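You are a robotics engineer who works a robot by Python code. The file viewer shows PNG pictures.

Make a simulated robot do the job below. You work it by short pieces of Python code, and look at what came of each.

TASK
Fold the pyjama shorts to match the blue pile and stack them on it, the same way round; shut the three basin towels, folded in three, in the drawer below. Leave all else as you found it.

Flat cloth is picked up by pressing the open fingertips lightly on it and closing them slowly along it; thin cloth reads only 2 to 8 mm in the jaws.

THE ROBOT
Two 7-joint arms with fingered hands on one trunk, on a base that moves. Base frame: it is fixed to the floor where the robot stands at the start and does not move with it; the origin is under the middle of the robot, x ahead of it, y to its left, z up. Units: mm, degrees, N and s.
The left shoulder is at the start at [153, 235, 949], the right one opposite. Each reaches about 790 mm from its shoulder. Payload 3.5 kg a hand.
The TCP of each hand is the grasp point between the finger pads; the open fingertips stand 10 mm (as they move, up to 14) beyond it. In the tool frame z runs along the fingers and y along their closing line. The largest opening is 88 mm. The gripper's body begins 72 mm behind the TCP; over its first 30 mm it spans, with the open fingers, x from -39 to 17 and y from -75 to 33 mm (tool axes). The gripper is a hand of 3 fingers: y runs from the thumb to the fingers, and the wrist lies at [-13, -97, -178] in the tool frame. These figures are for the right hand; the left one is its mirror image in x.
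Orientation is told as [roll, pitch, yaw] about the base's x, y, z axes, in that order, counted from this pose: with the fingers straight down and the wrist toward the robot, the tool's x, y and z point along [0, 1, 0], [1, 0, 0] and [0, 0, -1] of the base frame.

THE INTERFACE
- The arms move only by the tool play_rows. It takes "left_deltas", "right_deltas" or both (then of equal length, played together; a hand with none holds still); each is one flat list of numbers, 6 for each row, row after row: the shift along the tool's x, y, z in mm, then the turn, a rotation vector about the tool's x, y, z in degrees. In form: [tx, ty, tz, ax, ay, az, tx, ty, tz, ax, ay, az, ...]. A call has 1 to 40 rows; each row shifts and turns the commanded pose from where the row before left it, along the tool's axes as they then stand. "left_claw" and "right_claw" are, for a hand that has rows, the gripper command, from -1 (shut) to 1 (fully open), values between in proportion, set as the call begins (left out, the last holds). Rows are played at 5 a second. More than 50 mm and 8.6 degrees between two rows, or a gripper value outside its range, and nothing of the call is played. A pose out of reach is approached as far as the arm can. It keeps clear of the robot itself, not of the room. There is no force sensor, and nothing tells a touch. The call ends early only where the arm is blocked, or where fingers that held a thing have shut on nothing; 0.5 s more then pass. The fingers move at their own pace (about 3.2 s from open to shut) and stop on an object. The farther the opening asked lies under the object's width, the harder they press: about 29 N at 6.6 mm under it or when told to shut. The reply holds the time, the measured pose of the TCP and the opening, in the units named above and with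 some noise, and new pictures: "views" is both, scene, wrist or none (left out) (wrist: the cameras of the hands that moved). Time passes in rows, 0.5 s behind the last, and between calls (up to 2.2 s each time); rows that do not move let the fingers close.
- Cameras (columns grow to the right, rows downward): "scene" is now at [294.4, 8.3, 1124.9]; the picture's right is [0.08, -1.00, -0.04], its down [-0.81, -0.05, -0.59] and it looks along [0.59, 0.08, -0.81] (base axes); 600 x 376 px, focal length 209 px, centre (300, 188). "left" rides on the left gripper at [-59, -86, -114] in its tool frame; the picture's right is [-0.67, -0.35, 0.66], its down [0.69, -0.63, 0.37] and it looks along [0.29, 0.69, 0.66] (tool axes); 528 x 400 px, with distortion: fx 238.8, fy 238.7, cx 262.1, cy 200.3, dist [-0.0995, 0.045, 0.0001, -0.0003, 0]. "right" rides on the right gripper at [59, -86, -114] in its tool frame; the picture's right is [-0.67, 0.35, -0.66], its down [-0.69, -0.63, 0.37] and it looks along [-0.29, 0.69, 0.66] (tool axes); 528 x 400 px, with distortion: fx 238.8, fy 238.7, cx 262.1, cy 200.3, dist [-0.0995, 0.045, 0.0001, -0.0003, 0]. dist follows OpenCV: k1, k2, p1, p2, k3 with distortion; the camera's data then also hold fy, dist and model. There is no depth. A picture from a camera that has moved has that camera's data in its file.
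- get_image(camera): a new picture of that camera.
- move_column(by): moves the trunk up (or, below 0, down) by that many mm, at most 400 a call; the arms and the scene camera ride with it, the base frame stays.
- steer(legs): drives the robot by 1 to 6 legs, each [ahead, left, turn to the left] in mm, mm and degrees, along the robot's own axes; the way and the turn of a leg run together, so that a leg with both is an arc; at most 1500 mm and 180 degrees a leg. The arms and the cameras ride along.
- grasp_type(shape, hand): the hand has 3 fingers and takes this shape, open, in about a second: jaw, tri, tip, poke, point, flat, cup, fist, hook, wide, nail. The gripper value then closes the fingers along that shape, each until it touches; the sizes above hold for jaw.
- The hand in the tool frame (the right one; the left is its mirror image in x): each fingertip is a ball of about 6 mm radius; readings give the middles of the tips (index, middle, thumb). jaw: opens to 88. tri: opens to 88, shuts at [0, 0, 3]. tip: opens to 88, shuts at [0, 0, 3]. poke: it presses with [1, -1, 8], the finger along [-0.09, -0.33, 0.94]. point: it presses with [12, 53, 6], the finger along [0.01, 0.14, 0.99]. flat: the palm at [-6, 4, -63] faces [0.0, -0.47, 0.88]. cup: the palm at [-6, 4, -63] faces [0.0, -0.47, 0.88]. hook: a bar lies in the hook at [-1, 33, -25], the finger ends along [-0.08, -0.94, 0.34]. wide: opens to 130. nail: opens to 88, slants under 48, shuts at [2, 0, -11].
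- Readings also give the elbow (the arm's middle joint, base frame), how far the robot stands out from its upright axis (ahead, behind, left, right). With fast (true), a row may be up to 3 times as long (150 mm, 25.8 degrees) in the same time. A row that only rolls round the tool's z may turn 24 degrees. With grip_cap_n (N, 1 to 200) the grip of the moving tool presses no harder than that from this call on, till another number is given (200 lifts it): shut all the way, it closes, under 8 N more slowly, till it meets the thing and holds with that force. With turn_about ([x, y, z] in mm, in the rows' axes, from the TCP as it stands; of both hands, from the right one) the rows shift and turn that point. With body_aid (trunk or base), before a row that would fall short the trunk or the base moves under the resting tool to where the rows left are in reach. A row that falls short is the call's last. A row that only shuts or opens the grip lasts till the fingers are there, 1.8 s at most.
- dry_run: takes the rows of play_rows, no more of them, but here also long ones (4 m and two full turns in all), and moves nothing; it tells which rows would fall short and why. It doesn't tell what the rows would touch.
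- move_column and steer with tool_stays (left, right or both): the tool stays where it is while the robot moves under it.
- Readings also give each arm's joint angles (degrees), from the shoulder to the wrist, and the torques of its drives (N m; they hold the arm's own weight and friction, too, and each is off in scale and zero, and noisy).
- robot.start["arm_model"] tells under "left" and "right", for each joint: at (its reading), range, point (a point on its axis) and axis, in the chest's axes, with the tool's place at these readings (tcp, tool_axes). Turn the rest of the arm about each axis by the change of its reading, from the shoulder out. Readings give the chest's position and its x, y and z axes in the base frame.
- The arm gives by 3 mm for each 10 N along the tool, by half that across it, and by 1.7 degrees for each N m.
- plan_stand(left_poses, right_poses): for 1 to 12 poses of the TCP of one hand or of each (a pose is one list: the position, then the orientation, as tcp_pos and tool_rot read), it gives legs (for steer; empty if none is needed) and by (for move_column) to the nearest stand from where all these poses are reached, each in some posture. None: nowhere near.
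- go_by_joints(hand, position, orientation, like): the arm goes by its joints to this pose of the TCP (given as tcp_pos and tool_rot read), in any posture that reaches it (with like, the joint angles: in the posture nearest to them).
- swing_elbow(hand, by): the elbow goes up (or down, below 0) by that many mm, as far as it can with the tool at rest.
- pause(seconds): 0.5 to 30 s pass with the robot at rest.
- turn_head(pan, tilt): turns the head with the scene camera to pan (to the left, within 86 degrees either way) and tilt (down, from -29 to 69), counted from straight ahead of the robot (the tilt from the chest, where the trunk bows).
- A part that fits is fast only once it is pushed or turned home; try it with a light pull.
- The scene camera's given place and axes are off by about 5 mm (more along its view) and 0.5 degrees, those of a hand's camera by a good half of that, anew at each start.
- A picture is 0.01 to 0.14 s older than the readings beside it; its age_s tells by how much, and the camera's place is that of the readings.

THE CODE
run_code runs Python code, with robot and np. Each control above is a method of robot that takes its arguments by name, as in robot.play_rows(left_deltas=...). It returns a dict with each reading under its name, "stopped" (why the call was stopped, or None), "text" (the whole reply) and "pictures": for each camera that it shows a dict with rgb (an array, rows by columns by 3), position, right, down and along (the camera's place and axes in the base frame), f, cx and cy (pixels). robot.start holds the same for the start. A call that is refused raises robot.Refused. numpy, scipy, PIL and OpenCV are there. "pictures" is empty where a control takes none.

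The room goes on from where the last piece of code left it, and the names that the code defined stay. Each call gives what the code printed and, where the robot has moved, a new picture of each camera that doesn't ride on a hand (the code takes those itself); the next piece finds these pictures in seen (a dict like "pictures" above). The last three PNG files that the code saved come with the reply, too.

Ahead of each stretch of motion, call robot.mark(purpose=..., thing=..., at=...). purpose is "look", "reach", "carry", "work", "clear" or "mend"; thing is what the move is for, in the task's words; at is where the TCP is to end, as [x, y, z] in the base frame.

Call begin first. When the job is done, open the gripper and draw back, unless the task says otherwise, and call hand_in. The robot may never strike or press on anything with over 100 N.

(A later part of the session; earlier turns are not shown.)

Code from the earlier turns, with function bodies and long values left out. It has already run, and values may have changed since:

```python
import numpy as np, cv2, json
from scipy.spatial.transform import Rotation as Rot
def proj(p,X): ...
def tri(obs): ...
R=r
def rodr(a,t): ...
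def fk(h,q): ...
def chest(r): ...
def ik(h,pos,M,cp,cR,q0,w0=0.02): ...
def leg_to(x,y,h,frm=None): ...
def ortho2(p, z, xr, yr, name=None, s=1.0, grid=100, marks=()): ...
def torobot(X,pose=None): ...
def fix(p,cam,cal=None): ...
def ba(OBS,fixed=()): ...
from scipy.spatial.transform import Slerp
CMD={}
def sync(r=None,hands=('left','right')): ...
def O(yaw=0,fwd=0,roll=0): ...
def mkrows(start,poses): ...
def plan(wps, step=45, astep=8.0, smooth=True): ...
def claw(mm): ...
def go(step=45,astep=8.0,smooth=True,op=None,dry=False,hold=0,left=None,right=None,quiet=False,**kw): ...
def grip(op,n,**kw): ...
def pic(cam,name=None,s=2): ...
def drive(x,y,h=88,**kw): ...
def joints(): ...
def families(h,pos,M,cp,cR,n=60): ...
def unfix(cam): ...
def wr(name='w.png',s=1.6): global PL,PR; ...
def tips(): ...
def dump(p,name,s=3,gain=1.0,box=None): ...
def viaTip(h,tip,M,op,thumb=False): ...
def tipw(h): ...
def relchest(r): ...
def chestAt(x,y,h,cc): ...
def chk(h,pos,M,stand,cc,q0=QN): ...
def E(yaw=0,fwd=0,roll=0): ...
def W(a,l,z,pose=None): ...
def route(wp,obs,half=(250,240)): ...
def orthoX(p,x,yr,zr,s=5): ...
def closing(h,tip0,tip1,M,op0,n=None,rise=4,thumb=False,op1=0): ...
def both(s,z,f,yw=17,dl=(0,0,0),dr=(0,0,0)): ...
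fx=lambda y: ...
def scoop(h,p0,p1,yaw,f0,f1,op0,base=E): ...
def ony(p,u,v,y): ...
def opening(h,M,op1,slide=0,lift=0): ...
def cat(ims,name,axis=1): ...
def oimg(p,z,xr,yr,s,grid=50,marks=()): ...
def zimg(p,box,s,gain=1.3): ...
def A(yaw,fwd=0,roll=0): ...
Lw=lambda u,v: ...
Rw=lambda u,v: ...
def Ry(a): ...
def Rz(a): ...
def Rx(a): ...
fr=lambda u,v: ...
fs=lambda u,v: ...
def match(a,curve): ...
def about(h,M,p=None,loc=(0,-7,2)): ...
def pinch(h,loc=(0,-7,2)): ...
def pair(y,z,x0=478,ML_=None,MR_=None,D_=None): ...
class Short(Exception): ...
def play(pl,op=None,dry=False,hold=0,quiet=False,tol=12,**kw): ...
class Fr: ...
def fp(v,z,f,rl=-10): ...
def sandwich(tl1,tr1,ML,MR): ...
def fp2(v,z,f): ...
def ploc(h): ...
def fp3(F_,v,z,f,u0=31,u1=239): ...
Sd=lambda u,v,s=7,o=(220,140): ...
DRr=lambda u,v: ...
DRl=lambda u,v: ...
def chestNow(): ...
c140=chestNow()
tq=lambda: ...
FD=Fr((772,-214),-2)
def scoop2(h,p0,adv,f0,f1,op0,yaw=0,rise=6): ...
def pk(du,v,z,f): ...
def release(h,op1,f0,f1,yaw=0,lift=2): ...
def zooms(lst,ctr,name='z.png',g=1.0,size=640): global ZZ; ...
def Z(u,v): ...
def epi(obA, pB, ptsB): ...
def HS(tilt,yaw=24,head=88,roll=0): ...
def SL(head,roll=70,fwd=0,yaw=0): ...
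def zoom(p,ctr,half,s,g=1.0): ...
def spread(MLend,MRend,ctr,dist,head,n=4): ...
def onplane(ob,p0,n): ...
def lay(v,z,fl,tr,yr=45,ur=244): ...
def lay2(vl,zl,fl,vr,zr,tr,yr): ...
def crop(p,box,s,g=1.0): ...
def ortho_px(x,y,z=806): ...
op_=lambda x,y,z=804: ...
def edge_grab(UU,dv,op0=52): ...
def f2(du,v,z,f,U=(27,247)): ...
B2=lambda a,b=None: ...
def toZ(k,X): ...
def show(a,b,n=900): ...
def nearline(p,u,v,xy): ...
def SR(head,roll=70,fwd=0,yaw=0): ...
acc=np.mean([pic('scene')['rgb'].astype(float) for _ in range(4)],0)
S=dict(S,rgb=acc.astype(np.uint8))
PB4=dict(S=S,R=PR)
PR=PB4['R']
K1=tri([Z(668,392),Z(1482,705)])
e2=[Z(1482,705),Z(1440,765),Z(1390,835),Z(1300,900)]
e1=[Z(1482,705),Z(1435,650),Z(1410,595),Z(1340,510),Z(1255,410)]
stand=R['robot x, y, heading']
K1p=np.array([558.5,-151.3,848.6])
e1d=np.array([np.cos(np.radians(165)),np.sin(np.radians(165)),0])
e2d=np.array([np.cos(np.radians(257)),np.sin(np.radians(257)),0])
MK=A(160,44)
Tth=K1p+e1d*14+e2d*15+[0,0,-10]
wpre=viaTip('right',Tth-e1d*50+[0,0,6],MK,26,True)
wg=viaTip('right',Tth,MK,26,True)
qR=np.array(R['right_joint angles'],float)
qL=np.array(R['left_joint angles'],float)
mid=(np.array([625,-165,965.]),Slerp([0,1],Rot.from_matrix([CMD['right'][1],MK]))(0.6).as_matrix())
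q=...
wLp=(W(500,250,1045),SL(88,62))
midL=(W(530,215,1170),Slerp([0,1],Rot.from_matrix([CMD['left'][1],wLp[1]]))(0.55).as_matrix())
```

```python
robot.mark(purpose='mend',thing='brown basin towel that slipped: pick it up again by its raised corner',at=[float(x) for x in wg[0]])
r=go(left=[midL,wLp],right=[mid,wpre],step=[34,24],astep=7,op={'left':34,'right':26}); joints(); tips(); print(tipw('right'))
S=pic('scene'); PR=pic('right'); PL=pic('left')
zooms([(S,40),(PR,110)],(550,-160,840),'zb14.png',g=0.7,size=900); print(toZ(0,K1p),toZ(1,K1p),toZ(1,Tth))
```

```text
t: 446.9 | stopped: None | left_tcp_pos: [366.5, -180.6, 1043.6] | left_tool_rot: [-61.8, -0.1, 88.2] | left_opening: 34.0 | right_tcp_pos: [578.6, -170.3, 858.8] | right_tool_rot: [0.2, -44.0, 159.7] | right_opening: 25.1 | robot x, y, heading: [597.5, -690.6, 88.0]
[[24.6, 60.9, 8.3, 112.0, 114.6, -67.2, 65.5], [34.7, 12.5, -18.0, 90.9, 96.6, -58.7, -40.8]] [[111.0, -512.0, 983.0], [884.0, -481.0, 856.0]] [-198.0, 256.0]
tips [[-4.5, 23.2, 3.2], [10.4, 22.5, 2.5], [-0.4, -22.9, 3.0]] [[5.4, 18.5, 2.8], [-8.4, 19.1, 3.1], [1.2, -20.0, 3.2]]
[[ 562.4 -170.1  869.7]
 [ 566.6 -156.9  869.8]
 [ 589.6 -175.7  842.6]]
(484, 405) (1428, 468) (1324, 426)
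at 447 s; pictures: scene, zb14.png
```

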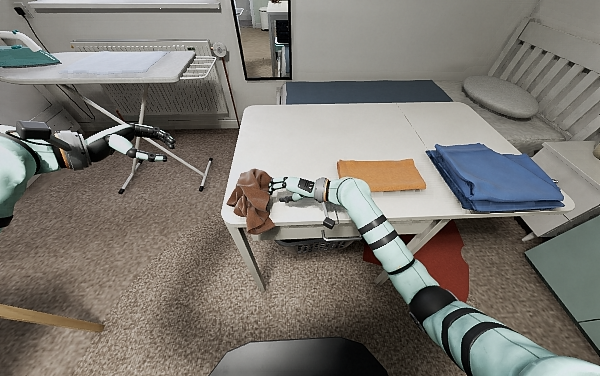

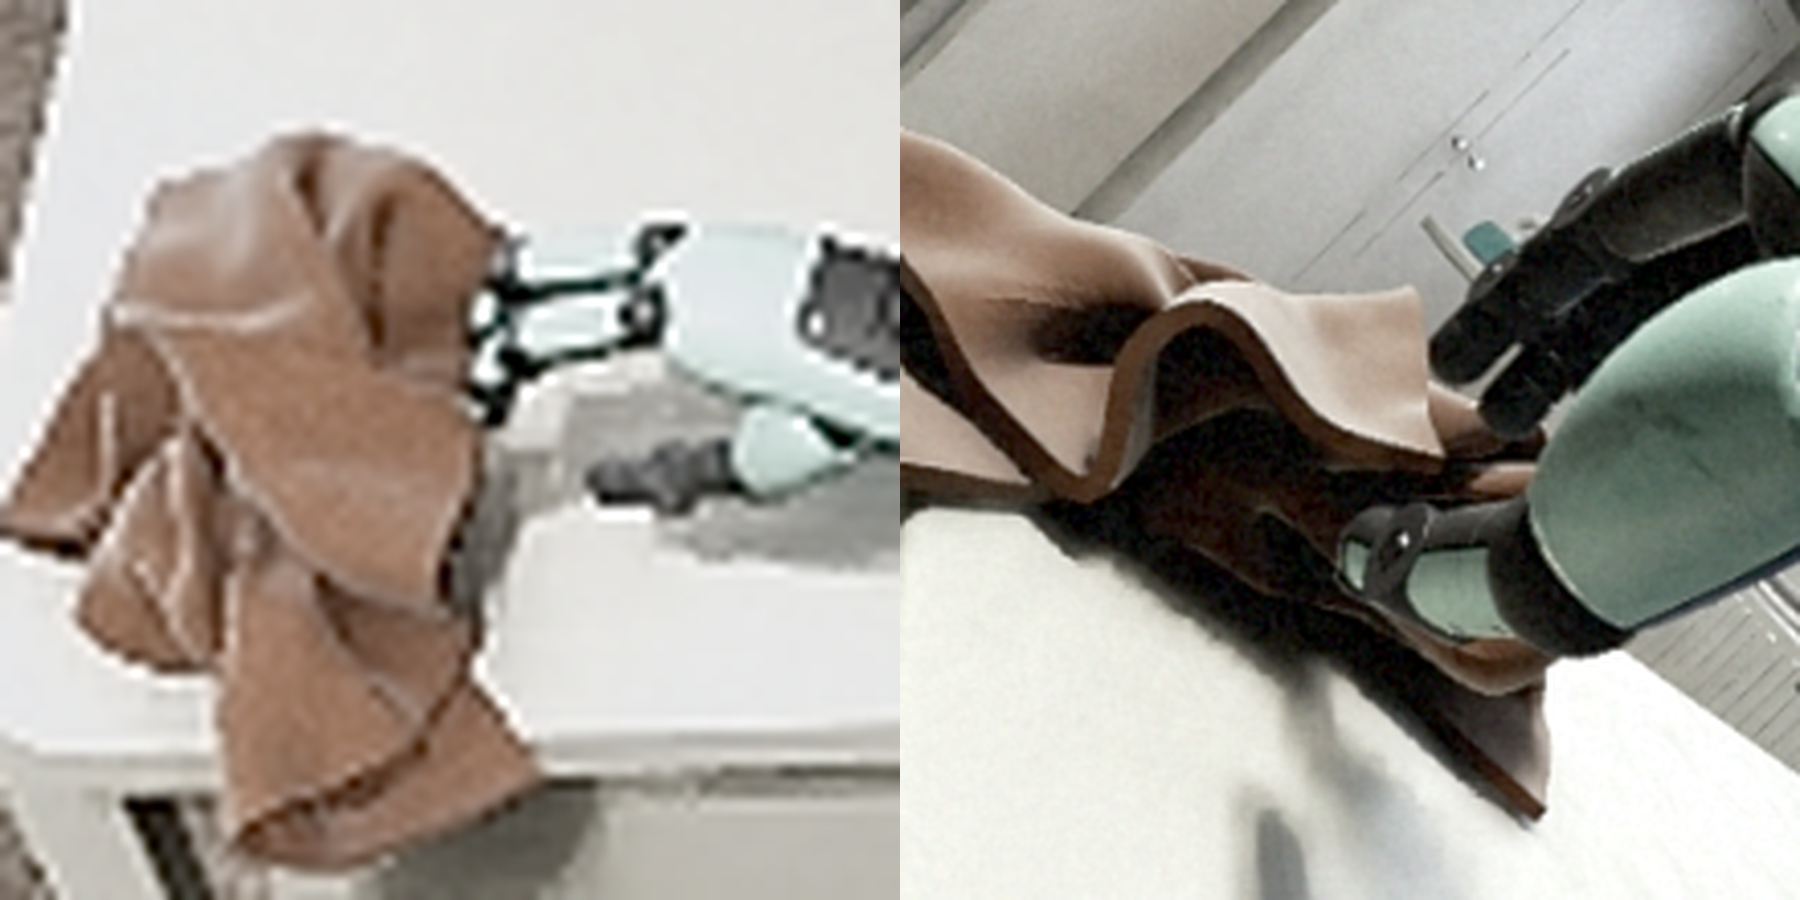

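```python
Tth=K1p+e1d*17+e2d*15+[0,0,-8]
wg=viaTip('right',Tth,MK,25,True)
r=go(right=[wg],step=13); print(tipw('right'))
PRa=pic('right')
pl=[viaTip('right',Tth+e1d*a_+[0,0,z_],MK,op,True) for op,a_,z_ in ((18,0,1.5),(12,0.5,3),(7,1,4.5),(2,1,6),(0,1,6),(0,1,6))]
r=play({'right':pl},op={'right':0},hold=1); tips()
PRb=pic('right')
p0=CMD['right'][0]
r=go(right=[(p0+[8,8,42],MK)],step=14); tips()
PR=pic('right'); S=pic('scene')
zooms([(PRa,90),(PRb,90),(PR,90)],(545,-160,862),'zb15.png',g=0.7)
```

```text
t: 448.4 | stopped: None | left_tcp_pos: [365.9, -180.8, 1044.1] | left_tool_rot: [-61.8, -0.1, 88.2] | left_opening: 34.0 | right_tcp_pos: [528.1, -156.2, 854.7] | right_tool_rot: [0.2, -44.0, 159.7] | right_opening: 25.1 | robot x, y, heading: [597.6, -690.6, 88.0]
[[ 511.9 -156.   865.6]
 [ 516.1 -142.8  865.7]
 [ 539.1 -161.6  838.5]]
t: 450.2 | stopped: None | left_tcp_pos: [366.0, -181.0, 1044.1] | left_tool_rot: [-61.8, -0.1, 88.2] | left_opening: 34.0 | right_tcp_pos: [535.8, -158.7, 851.9] | right_tool_rot: [0.2, -44.0, 159.7] | right_opening: 0.0 | robot x, y, heading: [597.6, -690.6, 88.0]
tips [[-4.5, 23.2, 3.2], [10.4, 22.5, 2.5], [-0.4, -22.9, 3.0]] [[4.8, 2.3, 3.7], [-9.5, 0.3, 3.4], [-2.4, 1.1, 2.4]]
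t: 451.7 | stopped: None | left_tcp_pos: [366.1, -180.9, 1044.1] | left_tool_rot: [-61.8, -0.1, 88.2] | left_opening: 34.0 | right_tcp_pos: [544.4, -150.5, 893.7] | right_tool_rot: [0.2, -44.0, 159.7] | right_opening: 0.0 | robot x, y, heading: [597.6, -690.6, 88.0]
tips [[-4.5, 23.2, 3.2], [10.4, 22.5, 2.5], [-0.4, -22.9, 3.0]] [[5.6, 5.0, 3.7], [-8.3, 0.6, 1.5], [-1.5, 0.9, 1.3]]
at 452 s; pictures: scene, zb15.png
```

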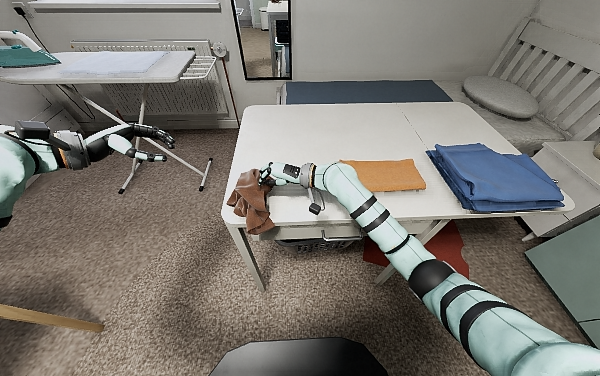

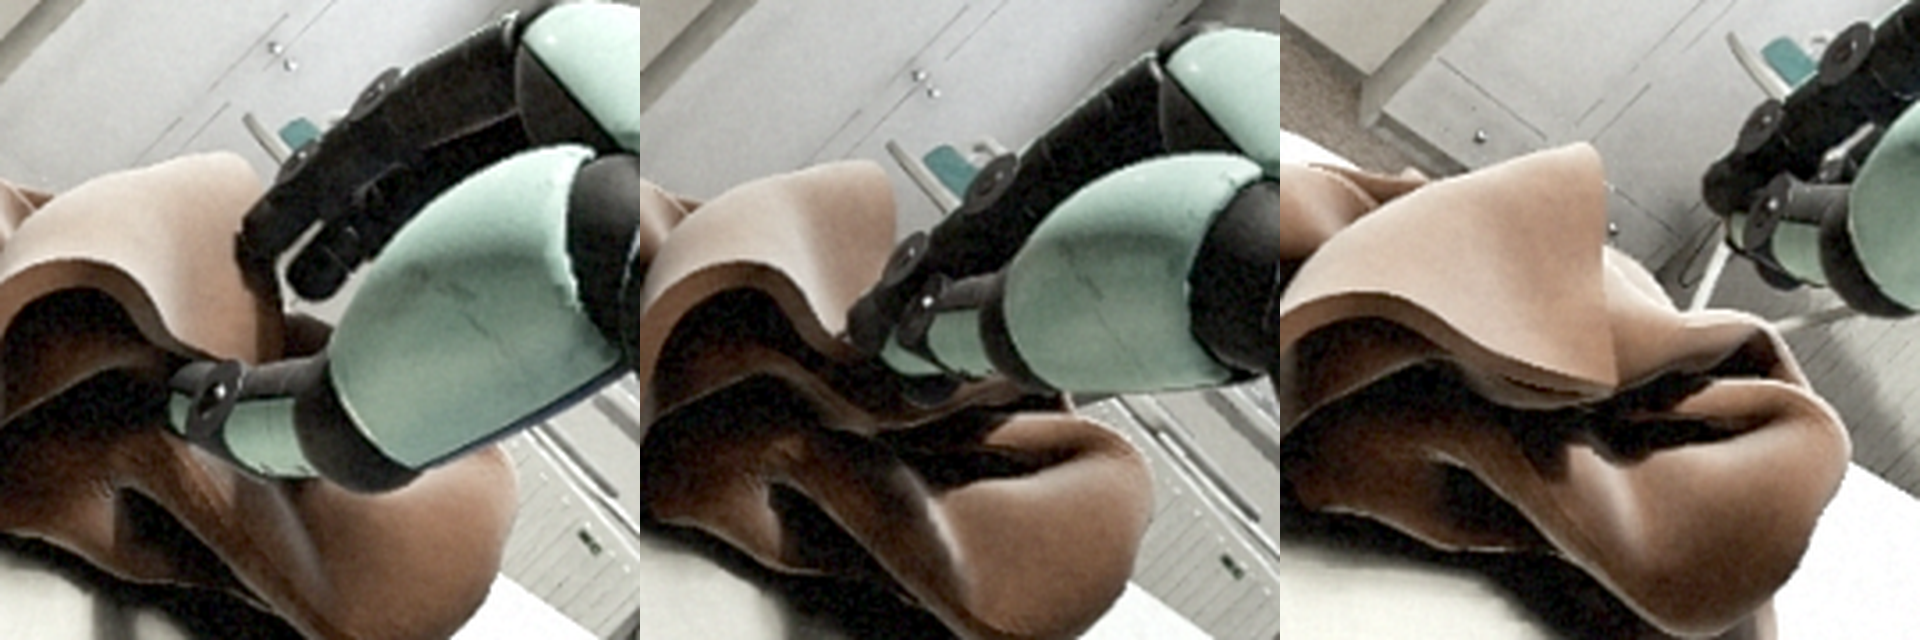

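```python
acc=np.mean([pic('scene')['rgb'].astype(float) for _ in range(4)],0); S=dict(S,rgb=acc.astype(np.uint8))
acc=np.mean([pic('right')['rgb'].astype(float) for _ in range(4)],0); PR=dict(PR,rgb=acc.astype(np.uint8))
zooms([(S,30),(PR,75)],(535,-165,840),'zb16.png',g=0.55,size=900); print(toZ(0,K1p),toZ(1,K1p))
PL=pic('left'); print(proj(PL,K1p))
```

```text
(570, 361) (1548, 610)
[329.54 297.46]
at 452 s; pictures: zb16.png
```

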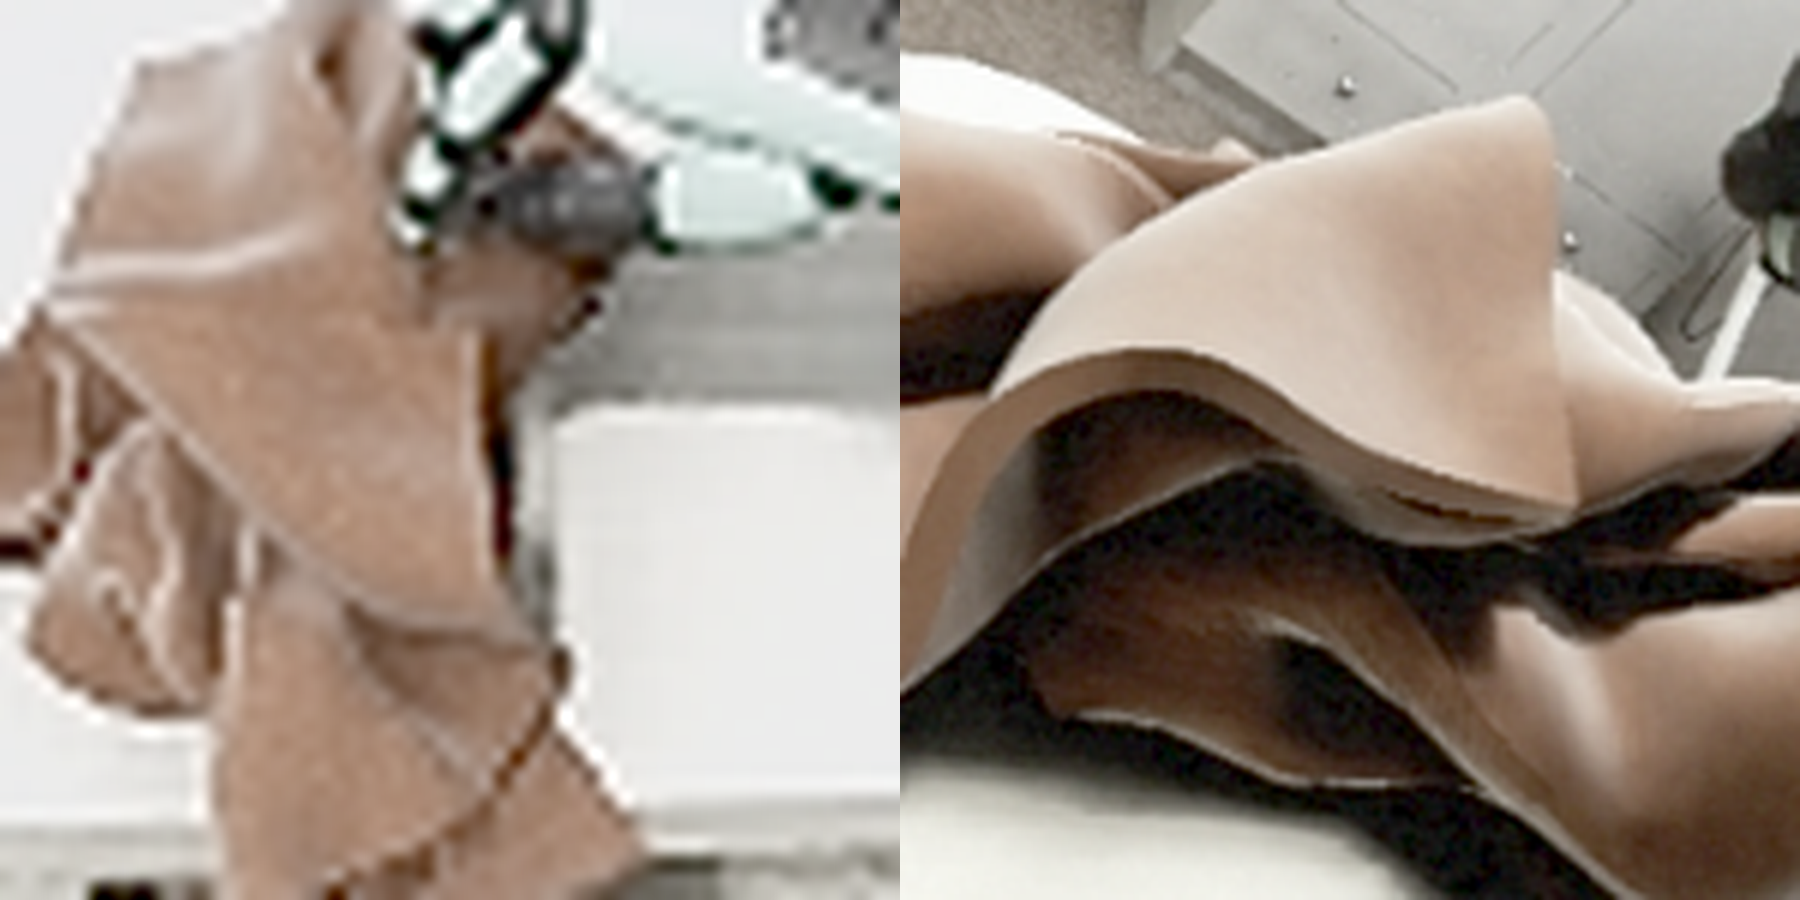

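```python
zooms([(S,24),(PR,75),(PL,40)],(555,-228,806),'zb17.png',g=0.65); print([toZ(k,(569,-238,805)) for k in range(3)],proj(PR,np.array([569,-238,805.])))
dump(PR,'d_b5.png',2.5,1.3)
```

```text
[(390, 372), (332, 474), (1684, 358)] [-72.61 350.62]
at 452 s; pictures: zb17.png, d_b5.png
```

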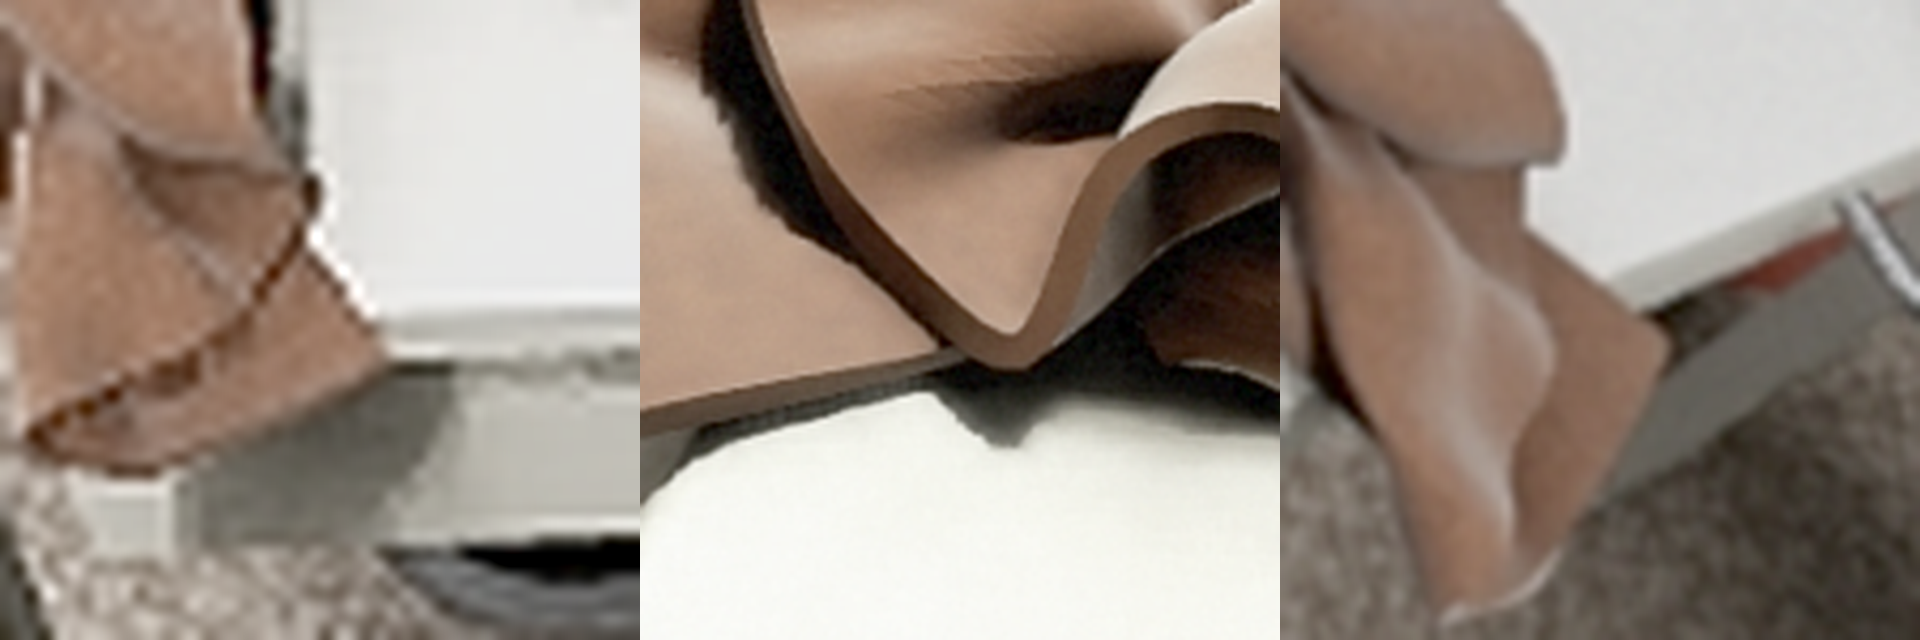

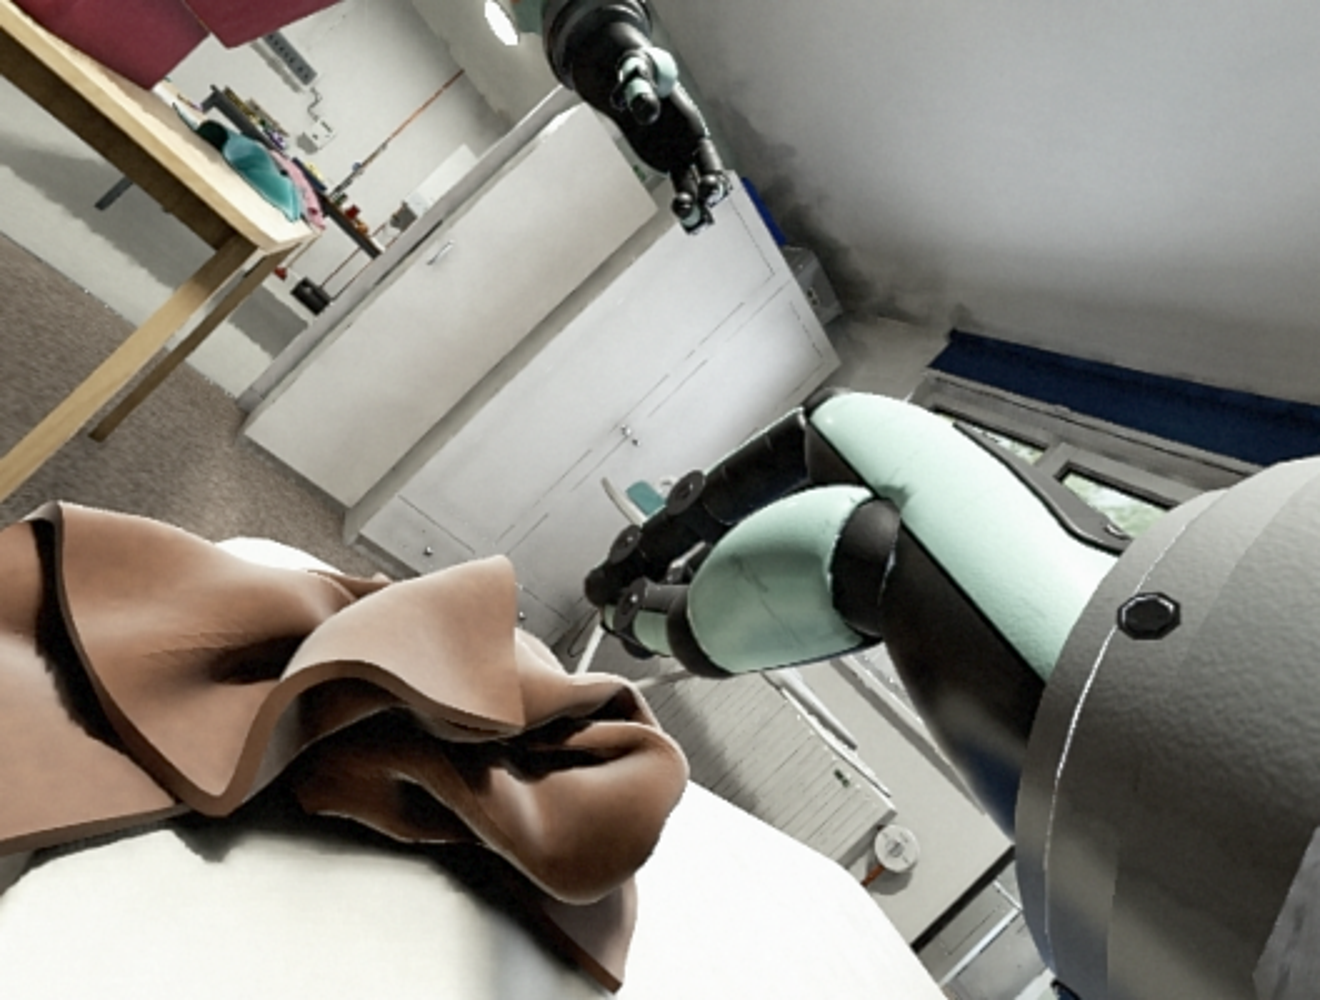

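```python
K4=tri([Z(390,357),Z(1668,345)]); print('K4',K4,FD.inv(K4[0]))
print('fold',tri([Z(28,440),Z(1445,622)]))
for q_ in ((330,388),(250,430),(170,465)): print('short',epi(Z(*q_),PL,[Z(1668,345),Z(1630,440),Z(1595,510),Z(1550,570),Z(1500,608)]))
for q_ in ((350,305),(305,248)): print('long',epi(Z(*q_),PL,[Z(1668,345),Z(1650,320),Z(1525,228)]),epi(Z(*q_),PR,[Z(640,415),Z(950,352)]))
for q_ in ((245,310),(200,360),(285,250)): print('upper',epi(Z(*q_),PL,[Z(1525,228),Z(1535,300),Z(1555,360),Z(1520,430),Z(1510,520)]),epi(Z(*q_),PR,[Z(745,0),Z(775,90),Z(850,225),Z(950,335),Z(1010,355)]))
```

```text
K4 (array([ 568.7, -234.4,  803.8]), [0.7, 0.7]) [-202.5  -27.5  803.8]
fold (array([ 495.2, -253.4,  810.7]), [2.7, 2.7])
short (array([ 556.6, -240.8,  805.1]), 0.1)
short (array([ 540.3, -249. ,  805.1]), 0.1)
short (array([ 524.1, -255.1,  803.9]), 0.0)
long (array([ 560.7, -220.9,  804.4]), 0.1) (array([ 560.7, -220.8,  804.1]), 0.1)
long (array([ 551. , -207.3,  805.7]), 0.6) (array([ 550.9, -204.8,  802.8]), 0.0)
upper (array([ 539.4, -224.2,  810.9]), 0.0) (array([ 540.2, -227.6,  816.7]), 0.0)
upper (array([ 530.2, -234.3,  809.2]), 0.1) (array([ 531.9, -241.3,  823.2]), 1.0)
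upper (array([ 547.4, -209.2,  809.3]), 0.0) (array([ 547.2, -208.2,  807.8]), 0.0)
at 452 s; pictures: none, as the robot has not moved
```

```python
K4p=np.array([568.7,-234.4,803.8]); es=np.array([np.cos(np.radians(207)),np.sin(np.radians(207)),0]); el=np.array([np.cos(np.radians(122)),np.sin(np.radians(122)),0])
M4=A(115,60); Pf=K4p+es*8.5+el*20; Pf[2]=813
wg=viaTip('right',Pf,M4,40); wpre=viaTip('right',Pf-M4[:,2]*40+[0,0,4],M4,40)
mid=(np.array([605,-215,895.]),A(143,48))
q=np.array(R['right_joint angles'],float)
for a_ in (mid,wpre,wg): q=chk('right',*a_,stand,c140,q)
d=go(right=[mid,wpre,wg],step=[28,22,12],astep=7,dry=True)
if 'every row' in d['text']:
    robot.mark(purpose='mend',thing='brown basin towel that slipped: pick it up by the corner that juts over the table edge',at=[float(x) for x in wg[0]])
    r=go(right=[mid,wpre],step=[28,22],astep=7,op={'right':40}); joints(); print(tipw('right'))
    S=pic('scene'); PR=pic('right'); PL=pic('left')
    zooms([(S,26),(PR,100),(PL,45)],(558,-235,806),'zb18.png',g=0.65); print([toZ(k,K4p) for k in range(3)])
```

```text
right [ 605. -215.  895.] err 0 [ 19.  10. -17. 115.  68. -50. -21.] elb [ 881. -560.  824.] wr [ 770. -323.  942.]
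right [ 570. -268.  816.] err 0 [ -6.  -4. -34. 107.  38.   2. -51.] elb [ 800. -700.  820.] wr [ 667. -446.  821.]
right [ 555. -236.  792.] err 0 [  2.  -4. -33.  97.  37.   8. -50.] elb [ 801. -660.  815.] wr [ 652. -414.  797.]
DRY 12 every row is in reach
right fingertips at the last pose, as now bent (base frame): [[548.0, -233.0, 793.0], [564.0, -230.0, 790.0], [556.0, -234.0, 792.0]]
t: 454.0 | stopped: None | left_tcp_pos: [366.5, -180.8, 1044.2] | left_tool_rot: [-61.8, -0.1, 88.2] | left_opening: 34.0 | right_tcp_pos: [571.3, -266.8, 815.0] | right_tool_rot: [-0.2, -60.2, 115.2] | right_opening: 40.2 | robot x, y, heading: [597.6, -690.6, 88.0]
[[24.8, 60.9, 8.2, 111.9, 114.5, -67.3, 65.5], [-6.5, -4.4, -33.4, 107.4, 25.3, 2.4, -38.8]] [[111.0, -511.0, 984.0], [802.0, -702.0, 821.0]] [-198.0, 256.0]
[[ 559.7 -255.7  835.8]
 [ 572.5 -249.1  834.8]
 [ 576.5 -277.4  790.6]]
[(372, 331), (989, 358), (1631, 354)]
at 454 s; pictures: scene, zb18.png
```

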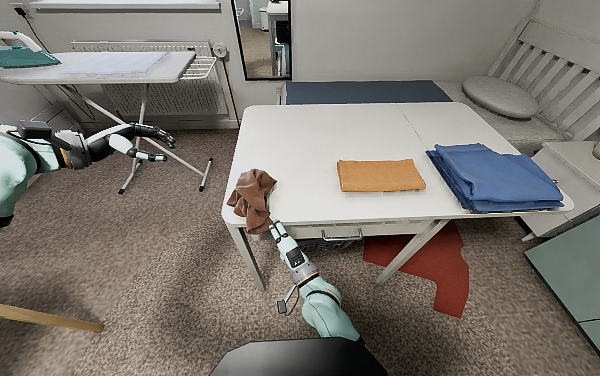

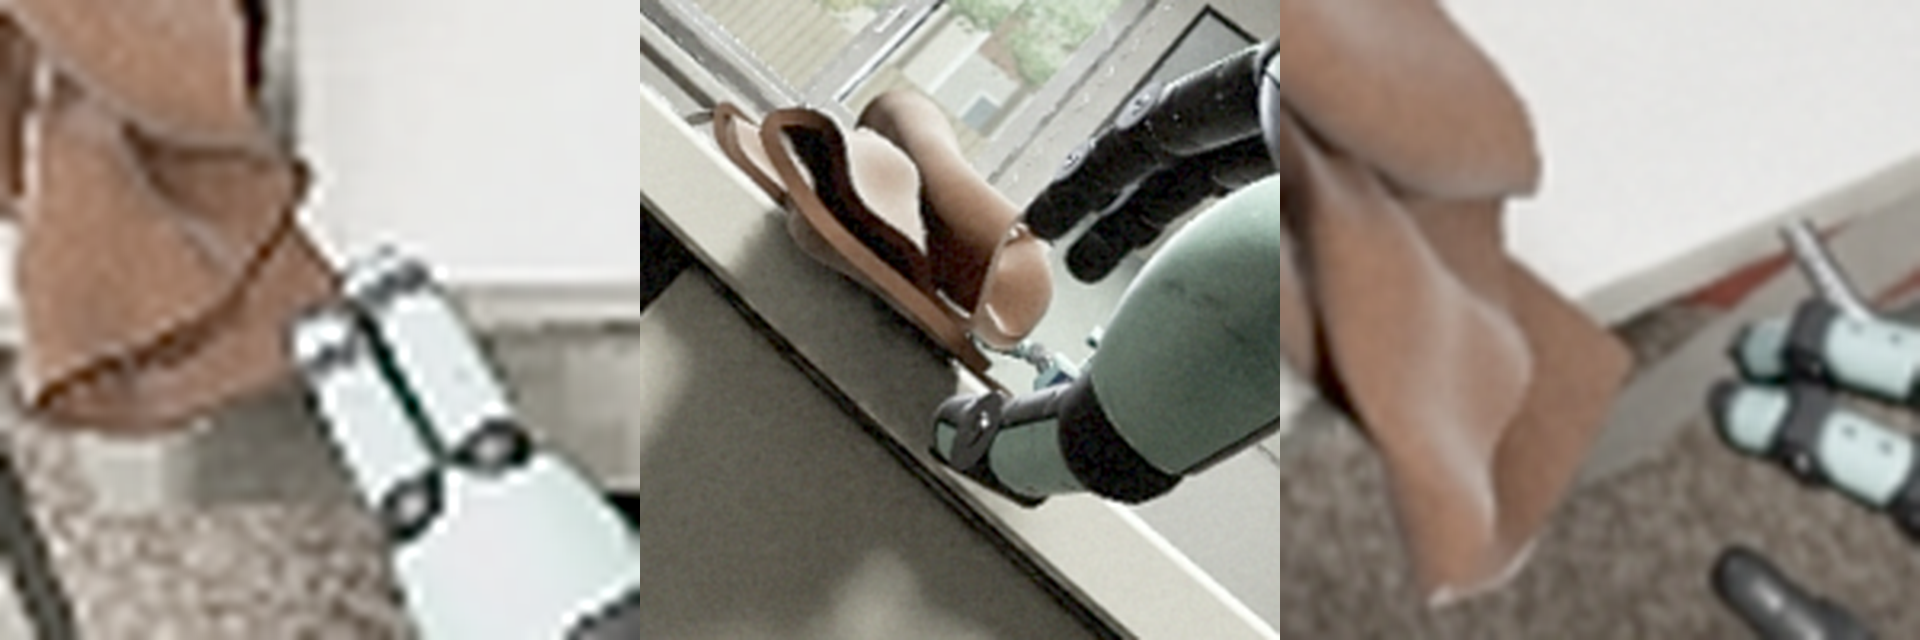

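```python
Pf2=Pf+[-0.8,-0.5,1.0]
r=go(right=[viaTip('right',Pf2,M4,40)],step=11); print(tipw('right'))
PRa=pic('right'); PLa=pic('left')
r=play({'right':closing('right',Pf2,Pf2+[0.5,-1,0.5],M4,40)},op={'right':0},hold=1); tips(); print(tipw('right'))
PRb=pic('right'); PL=pic('left')
zooms([(PRa,80),(PRb,80),(PL,40)],(555,-232,808),'zb19.png',g=0.7)
```

```text
t: 455.2 | stopped: None | left_tcp_pos: [365.9, -180.7, 1043.9] | left_tool_rot: [-61.8, -0.1, 88.2] | left_opening: 34.0 | right_tcp_pos: [555.9, -235.5, 792.2] | right_tool_rot: [-0.1, -60.1, 115.2] | right_opening: 40.2 | robot x, y, heading: [597.6, -690.6, 88.0]
[[ 544.3 -224.4  813. ]
 [ 557.  -217.7  811.9]
 [ 561.1 -246.1  767.8]]
t: 457.6 | stopped: None | left_tcp_pos: [365.9, -181.1, 1044.2] | left_tool_rot: [-61.8, -0.1, 88.2] | left_opening: 34.0 | right_tcp_pos: [552.5, -227.9, 810.3] | right_tool_rot: [-0.1, -60.1, 115.2] | right_opening: 0.0 | robot x, y, heading: [597.6, -690.6, 88.0]
tips [[-4.5, 23.2, 3.2], [10.4, 22.5, 2.5], [-0.4, -22.9, 3.0]] [[6.1, 0.3, 2.9], [-8.2, 0.0, 4.7], [0.3, -8.9, 3.1]]
[[ 545.8 -228.1  809.1]
 [ 558.2 -220.7  808. ]
 [ 553.  -229.6  801. ]]
at 458 s; pictures: scene, zb19.png
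```

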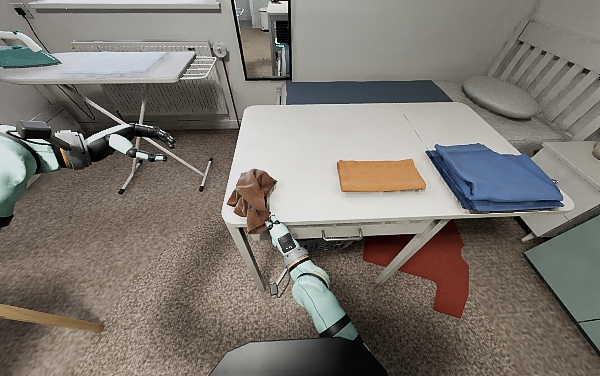

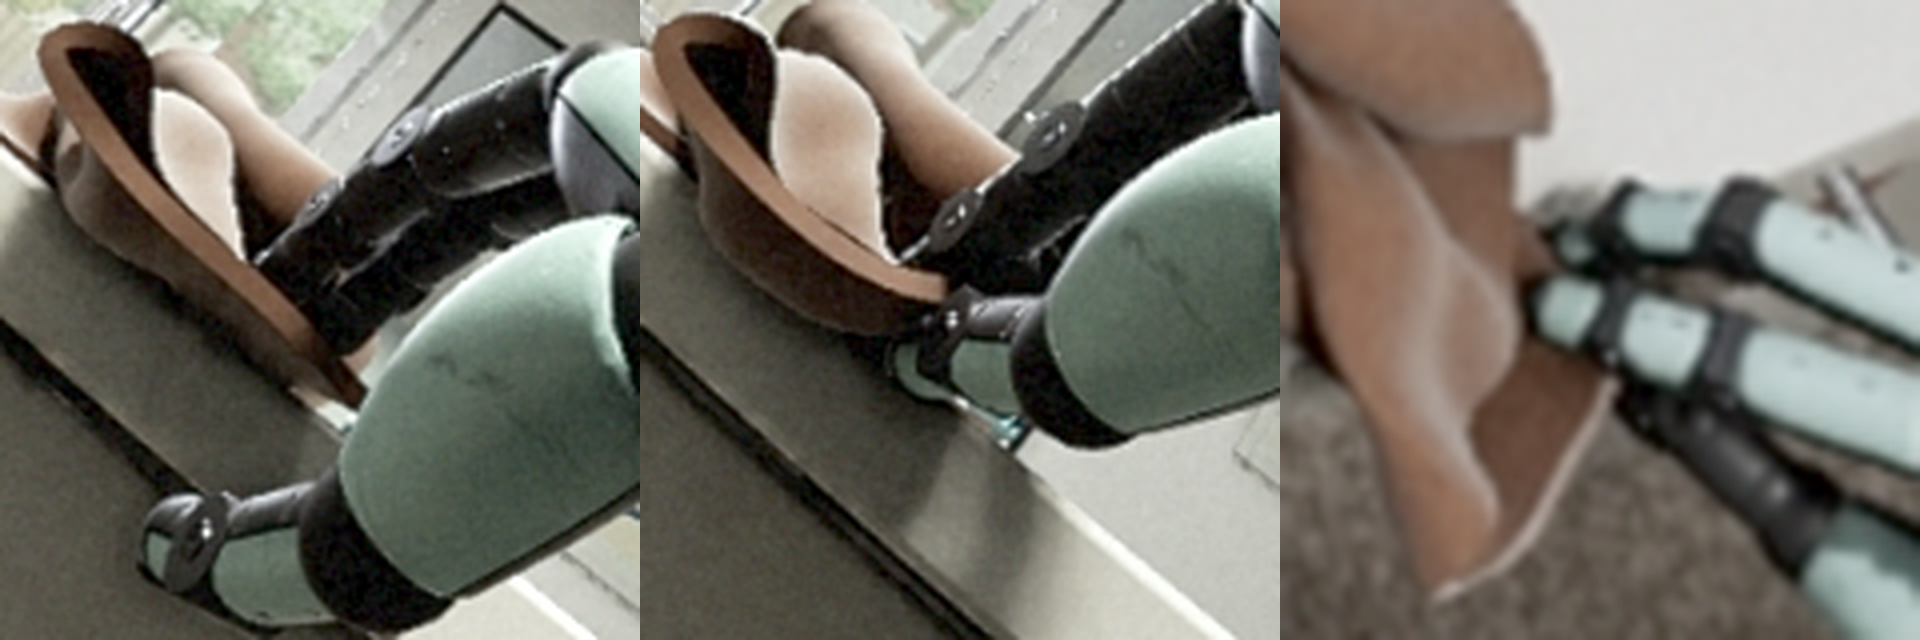

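```python
robot.mark(purpose='carry',thing='brown basin towel, by its corner',at=[640,-110,1280])
p0=CMD['right'][0]
w=[(p0+[8,2,28],M4),(np.array([598,-185,890.]),A(110,54))]
r=go(right=w,step=[12,18]); tips()
S=pic('scene'); PR=pic('right'); PL=pic('left')
zooms([(S,45),(PR,90),(PL,70)],(575,-185,865),'zb20.png',g=0.7)
```

```text
t: 460.5 | stopped: None | left_tcp_pos: [366.1, -180.7, 1044.0] | left_tool_rot: [-61.8, -0.1, 88.2] | left_opening: 34.0 | right_tcp_pos: [599.4, -183.6, 889.6] | right_tool_rot: [-0.5, -54.0, 110.7] | right_opening: 0.0 | robot x, y, heading: [597.6, -690.6, 88.0]
tips [[-4.5, 23.2, 3.2], [10.4, 22.5, 2.5], [-0.4, -22.9, 3.0]] [[5.4, -0.5, 3.8], [-8.2, 0.0, 4.7], [-0.6, -8.0, 2.6]]
at 461 s; pictures: scene, zb20.png
```

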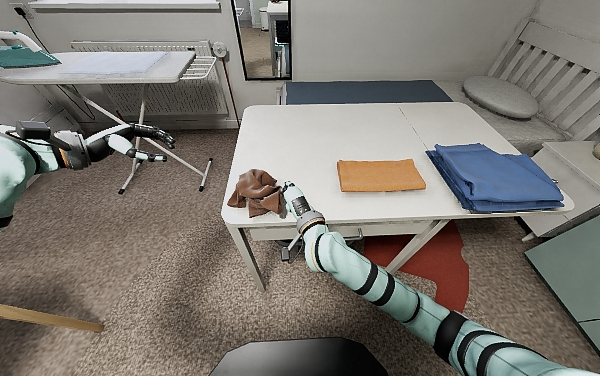

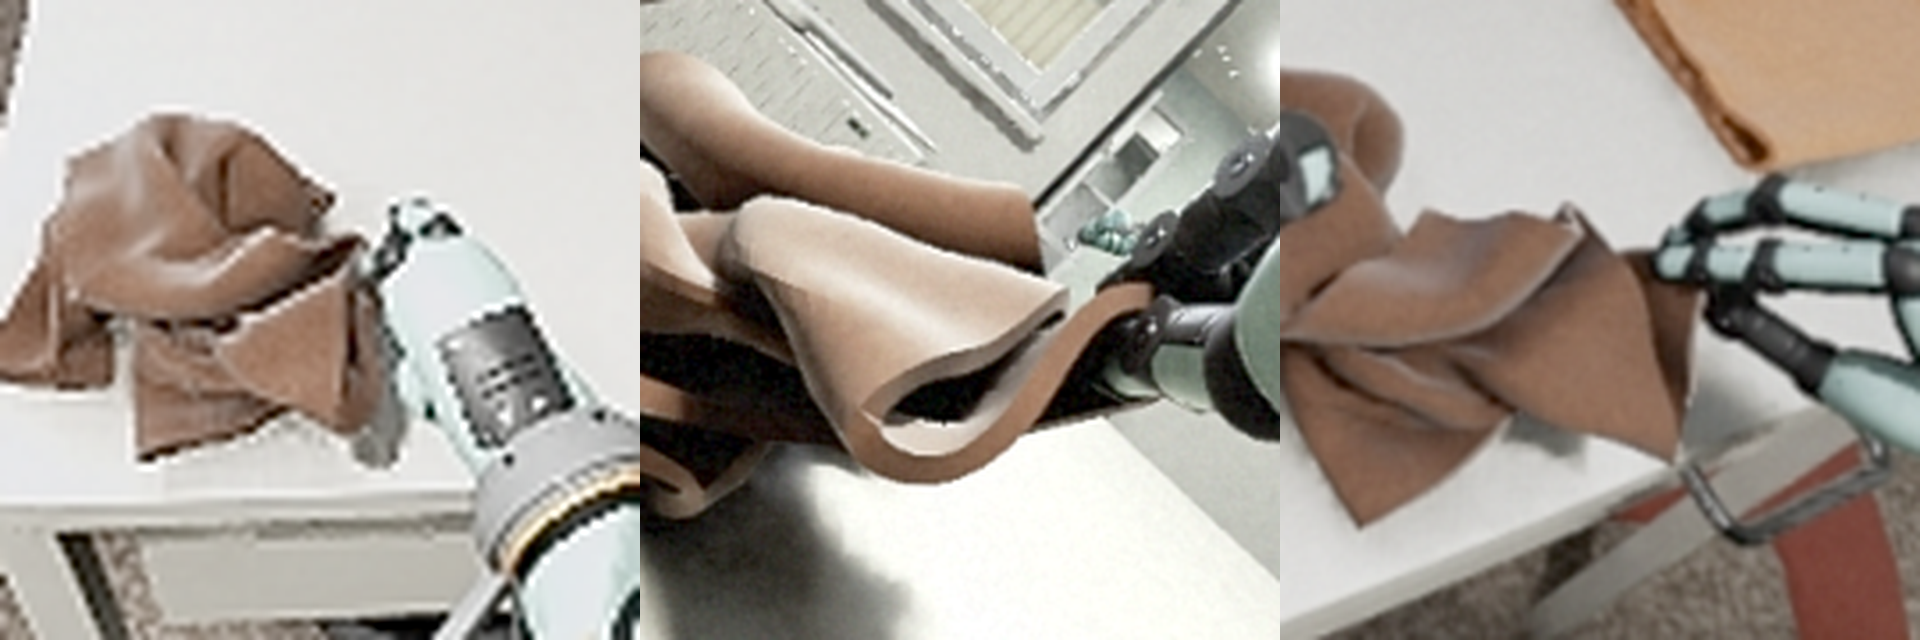

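```python
w=[(np.array([628,-140,1010.]),A(102,48)),(np.array([645,-115,1150.]),A(96,44)),(np.array([655,-110,1292.]),A(92,42))]
q=np.array(R['right_joint angles'],float)
for a_ in w: q=chk('right',*a_,stand,c140,q)
d=go(right=w,step=[24,28,26],dry=True)
if 'every row' in d['text']:
    r=go(right=w,step=[24,28,26],hold=1); tips(); joints()
    S=pic('scene'); wr('w_b7.png')
    zooms([(S,90),(PL,110)],(630,-115,1050),'zb21.png',g=0.55,size=900)
```

```text
right [ 628. -140. 1010.] err 0 [  47.   20.  -37.  121.  140.   82. -156.] elb [ 901. -427.  900.] wr [ 681. -330. 1057.]
right [ 645. -115. 1150.] err 0 [  73.   24.  -30.  115.  147.  110. -169.] elb [ 890. -342. 1020.] wr [ 678. -306. 1211.]
right [ 655. -110. 1292.] err 0 [  99.   33.  -32.  100.  162.  119. -170.] elb [ 889. -324. 1170.] wr [ 674. -300. 1359.]
DRY 17 every row is in reach
right fingertips at the last pose, as now bent (base frame): [[651.0, -107.0, 1289.0], [666.0, -106.0, 1288.0], [658.0, -113.0, 1284.0]]
t: 464.5 | stopped: None | left_tcp_pos: [366.1, -180.7, 1043.9] | left_tool_rot: [-61.8, -0.1, 88.2] | left_opening: 34.0 | right_tcp_pos: [656.5, -108.6, 1291.5] | right_tool_rot: [-0.1, -42.0, 92.2] | right_opening: 0.0 | robot x, y, heading: [597.6, -690.6, 88.0]
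tips [[-4.5, 23.2, 3.2], [10.4, 22.5, 2.5], [-0.4, -22.9, 3.0]] [[4.7, -0.9, 3.1], [-9.0, -1.1, 3.0], [-0.6, -8.0, 2.6]]
[[24.5, 60.9, 8.5, 112.1, 114.6, -67.2, 65.5], [98.2, 31.3, -29.0, 100.4, 158.5, 121.0, -173.5]] [[111.0, -513.0, 984.0], [885.0, -321.0, 1163.0]] [-199.0, 256.0]
at 465 s; pictures: scene, w_b7.png, zb21.png
```

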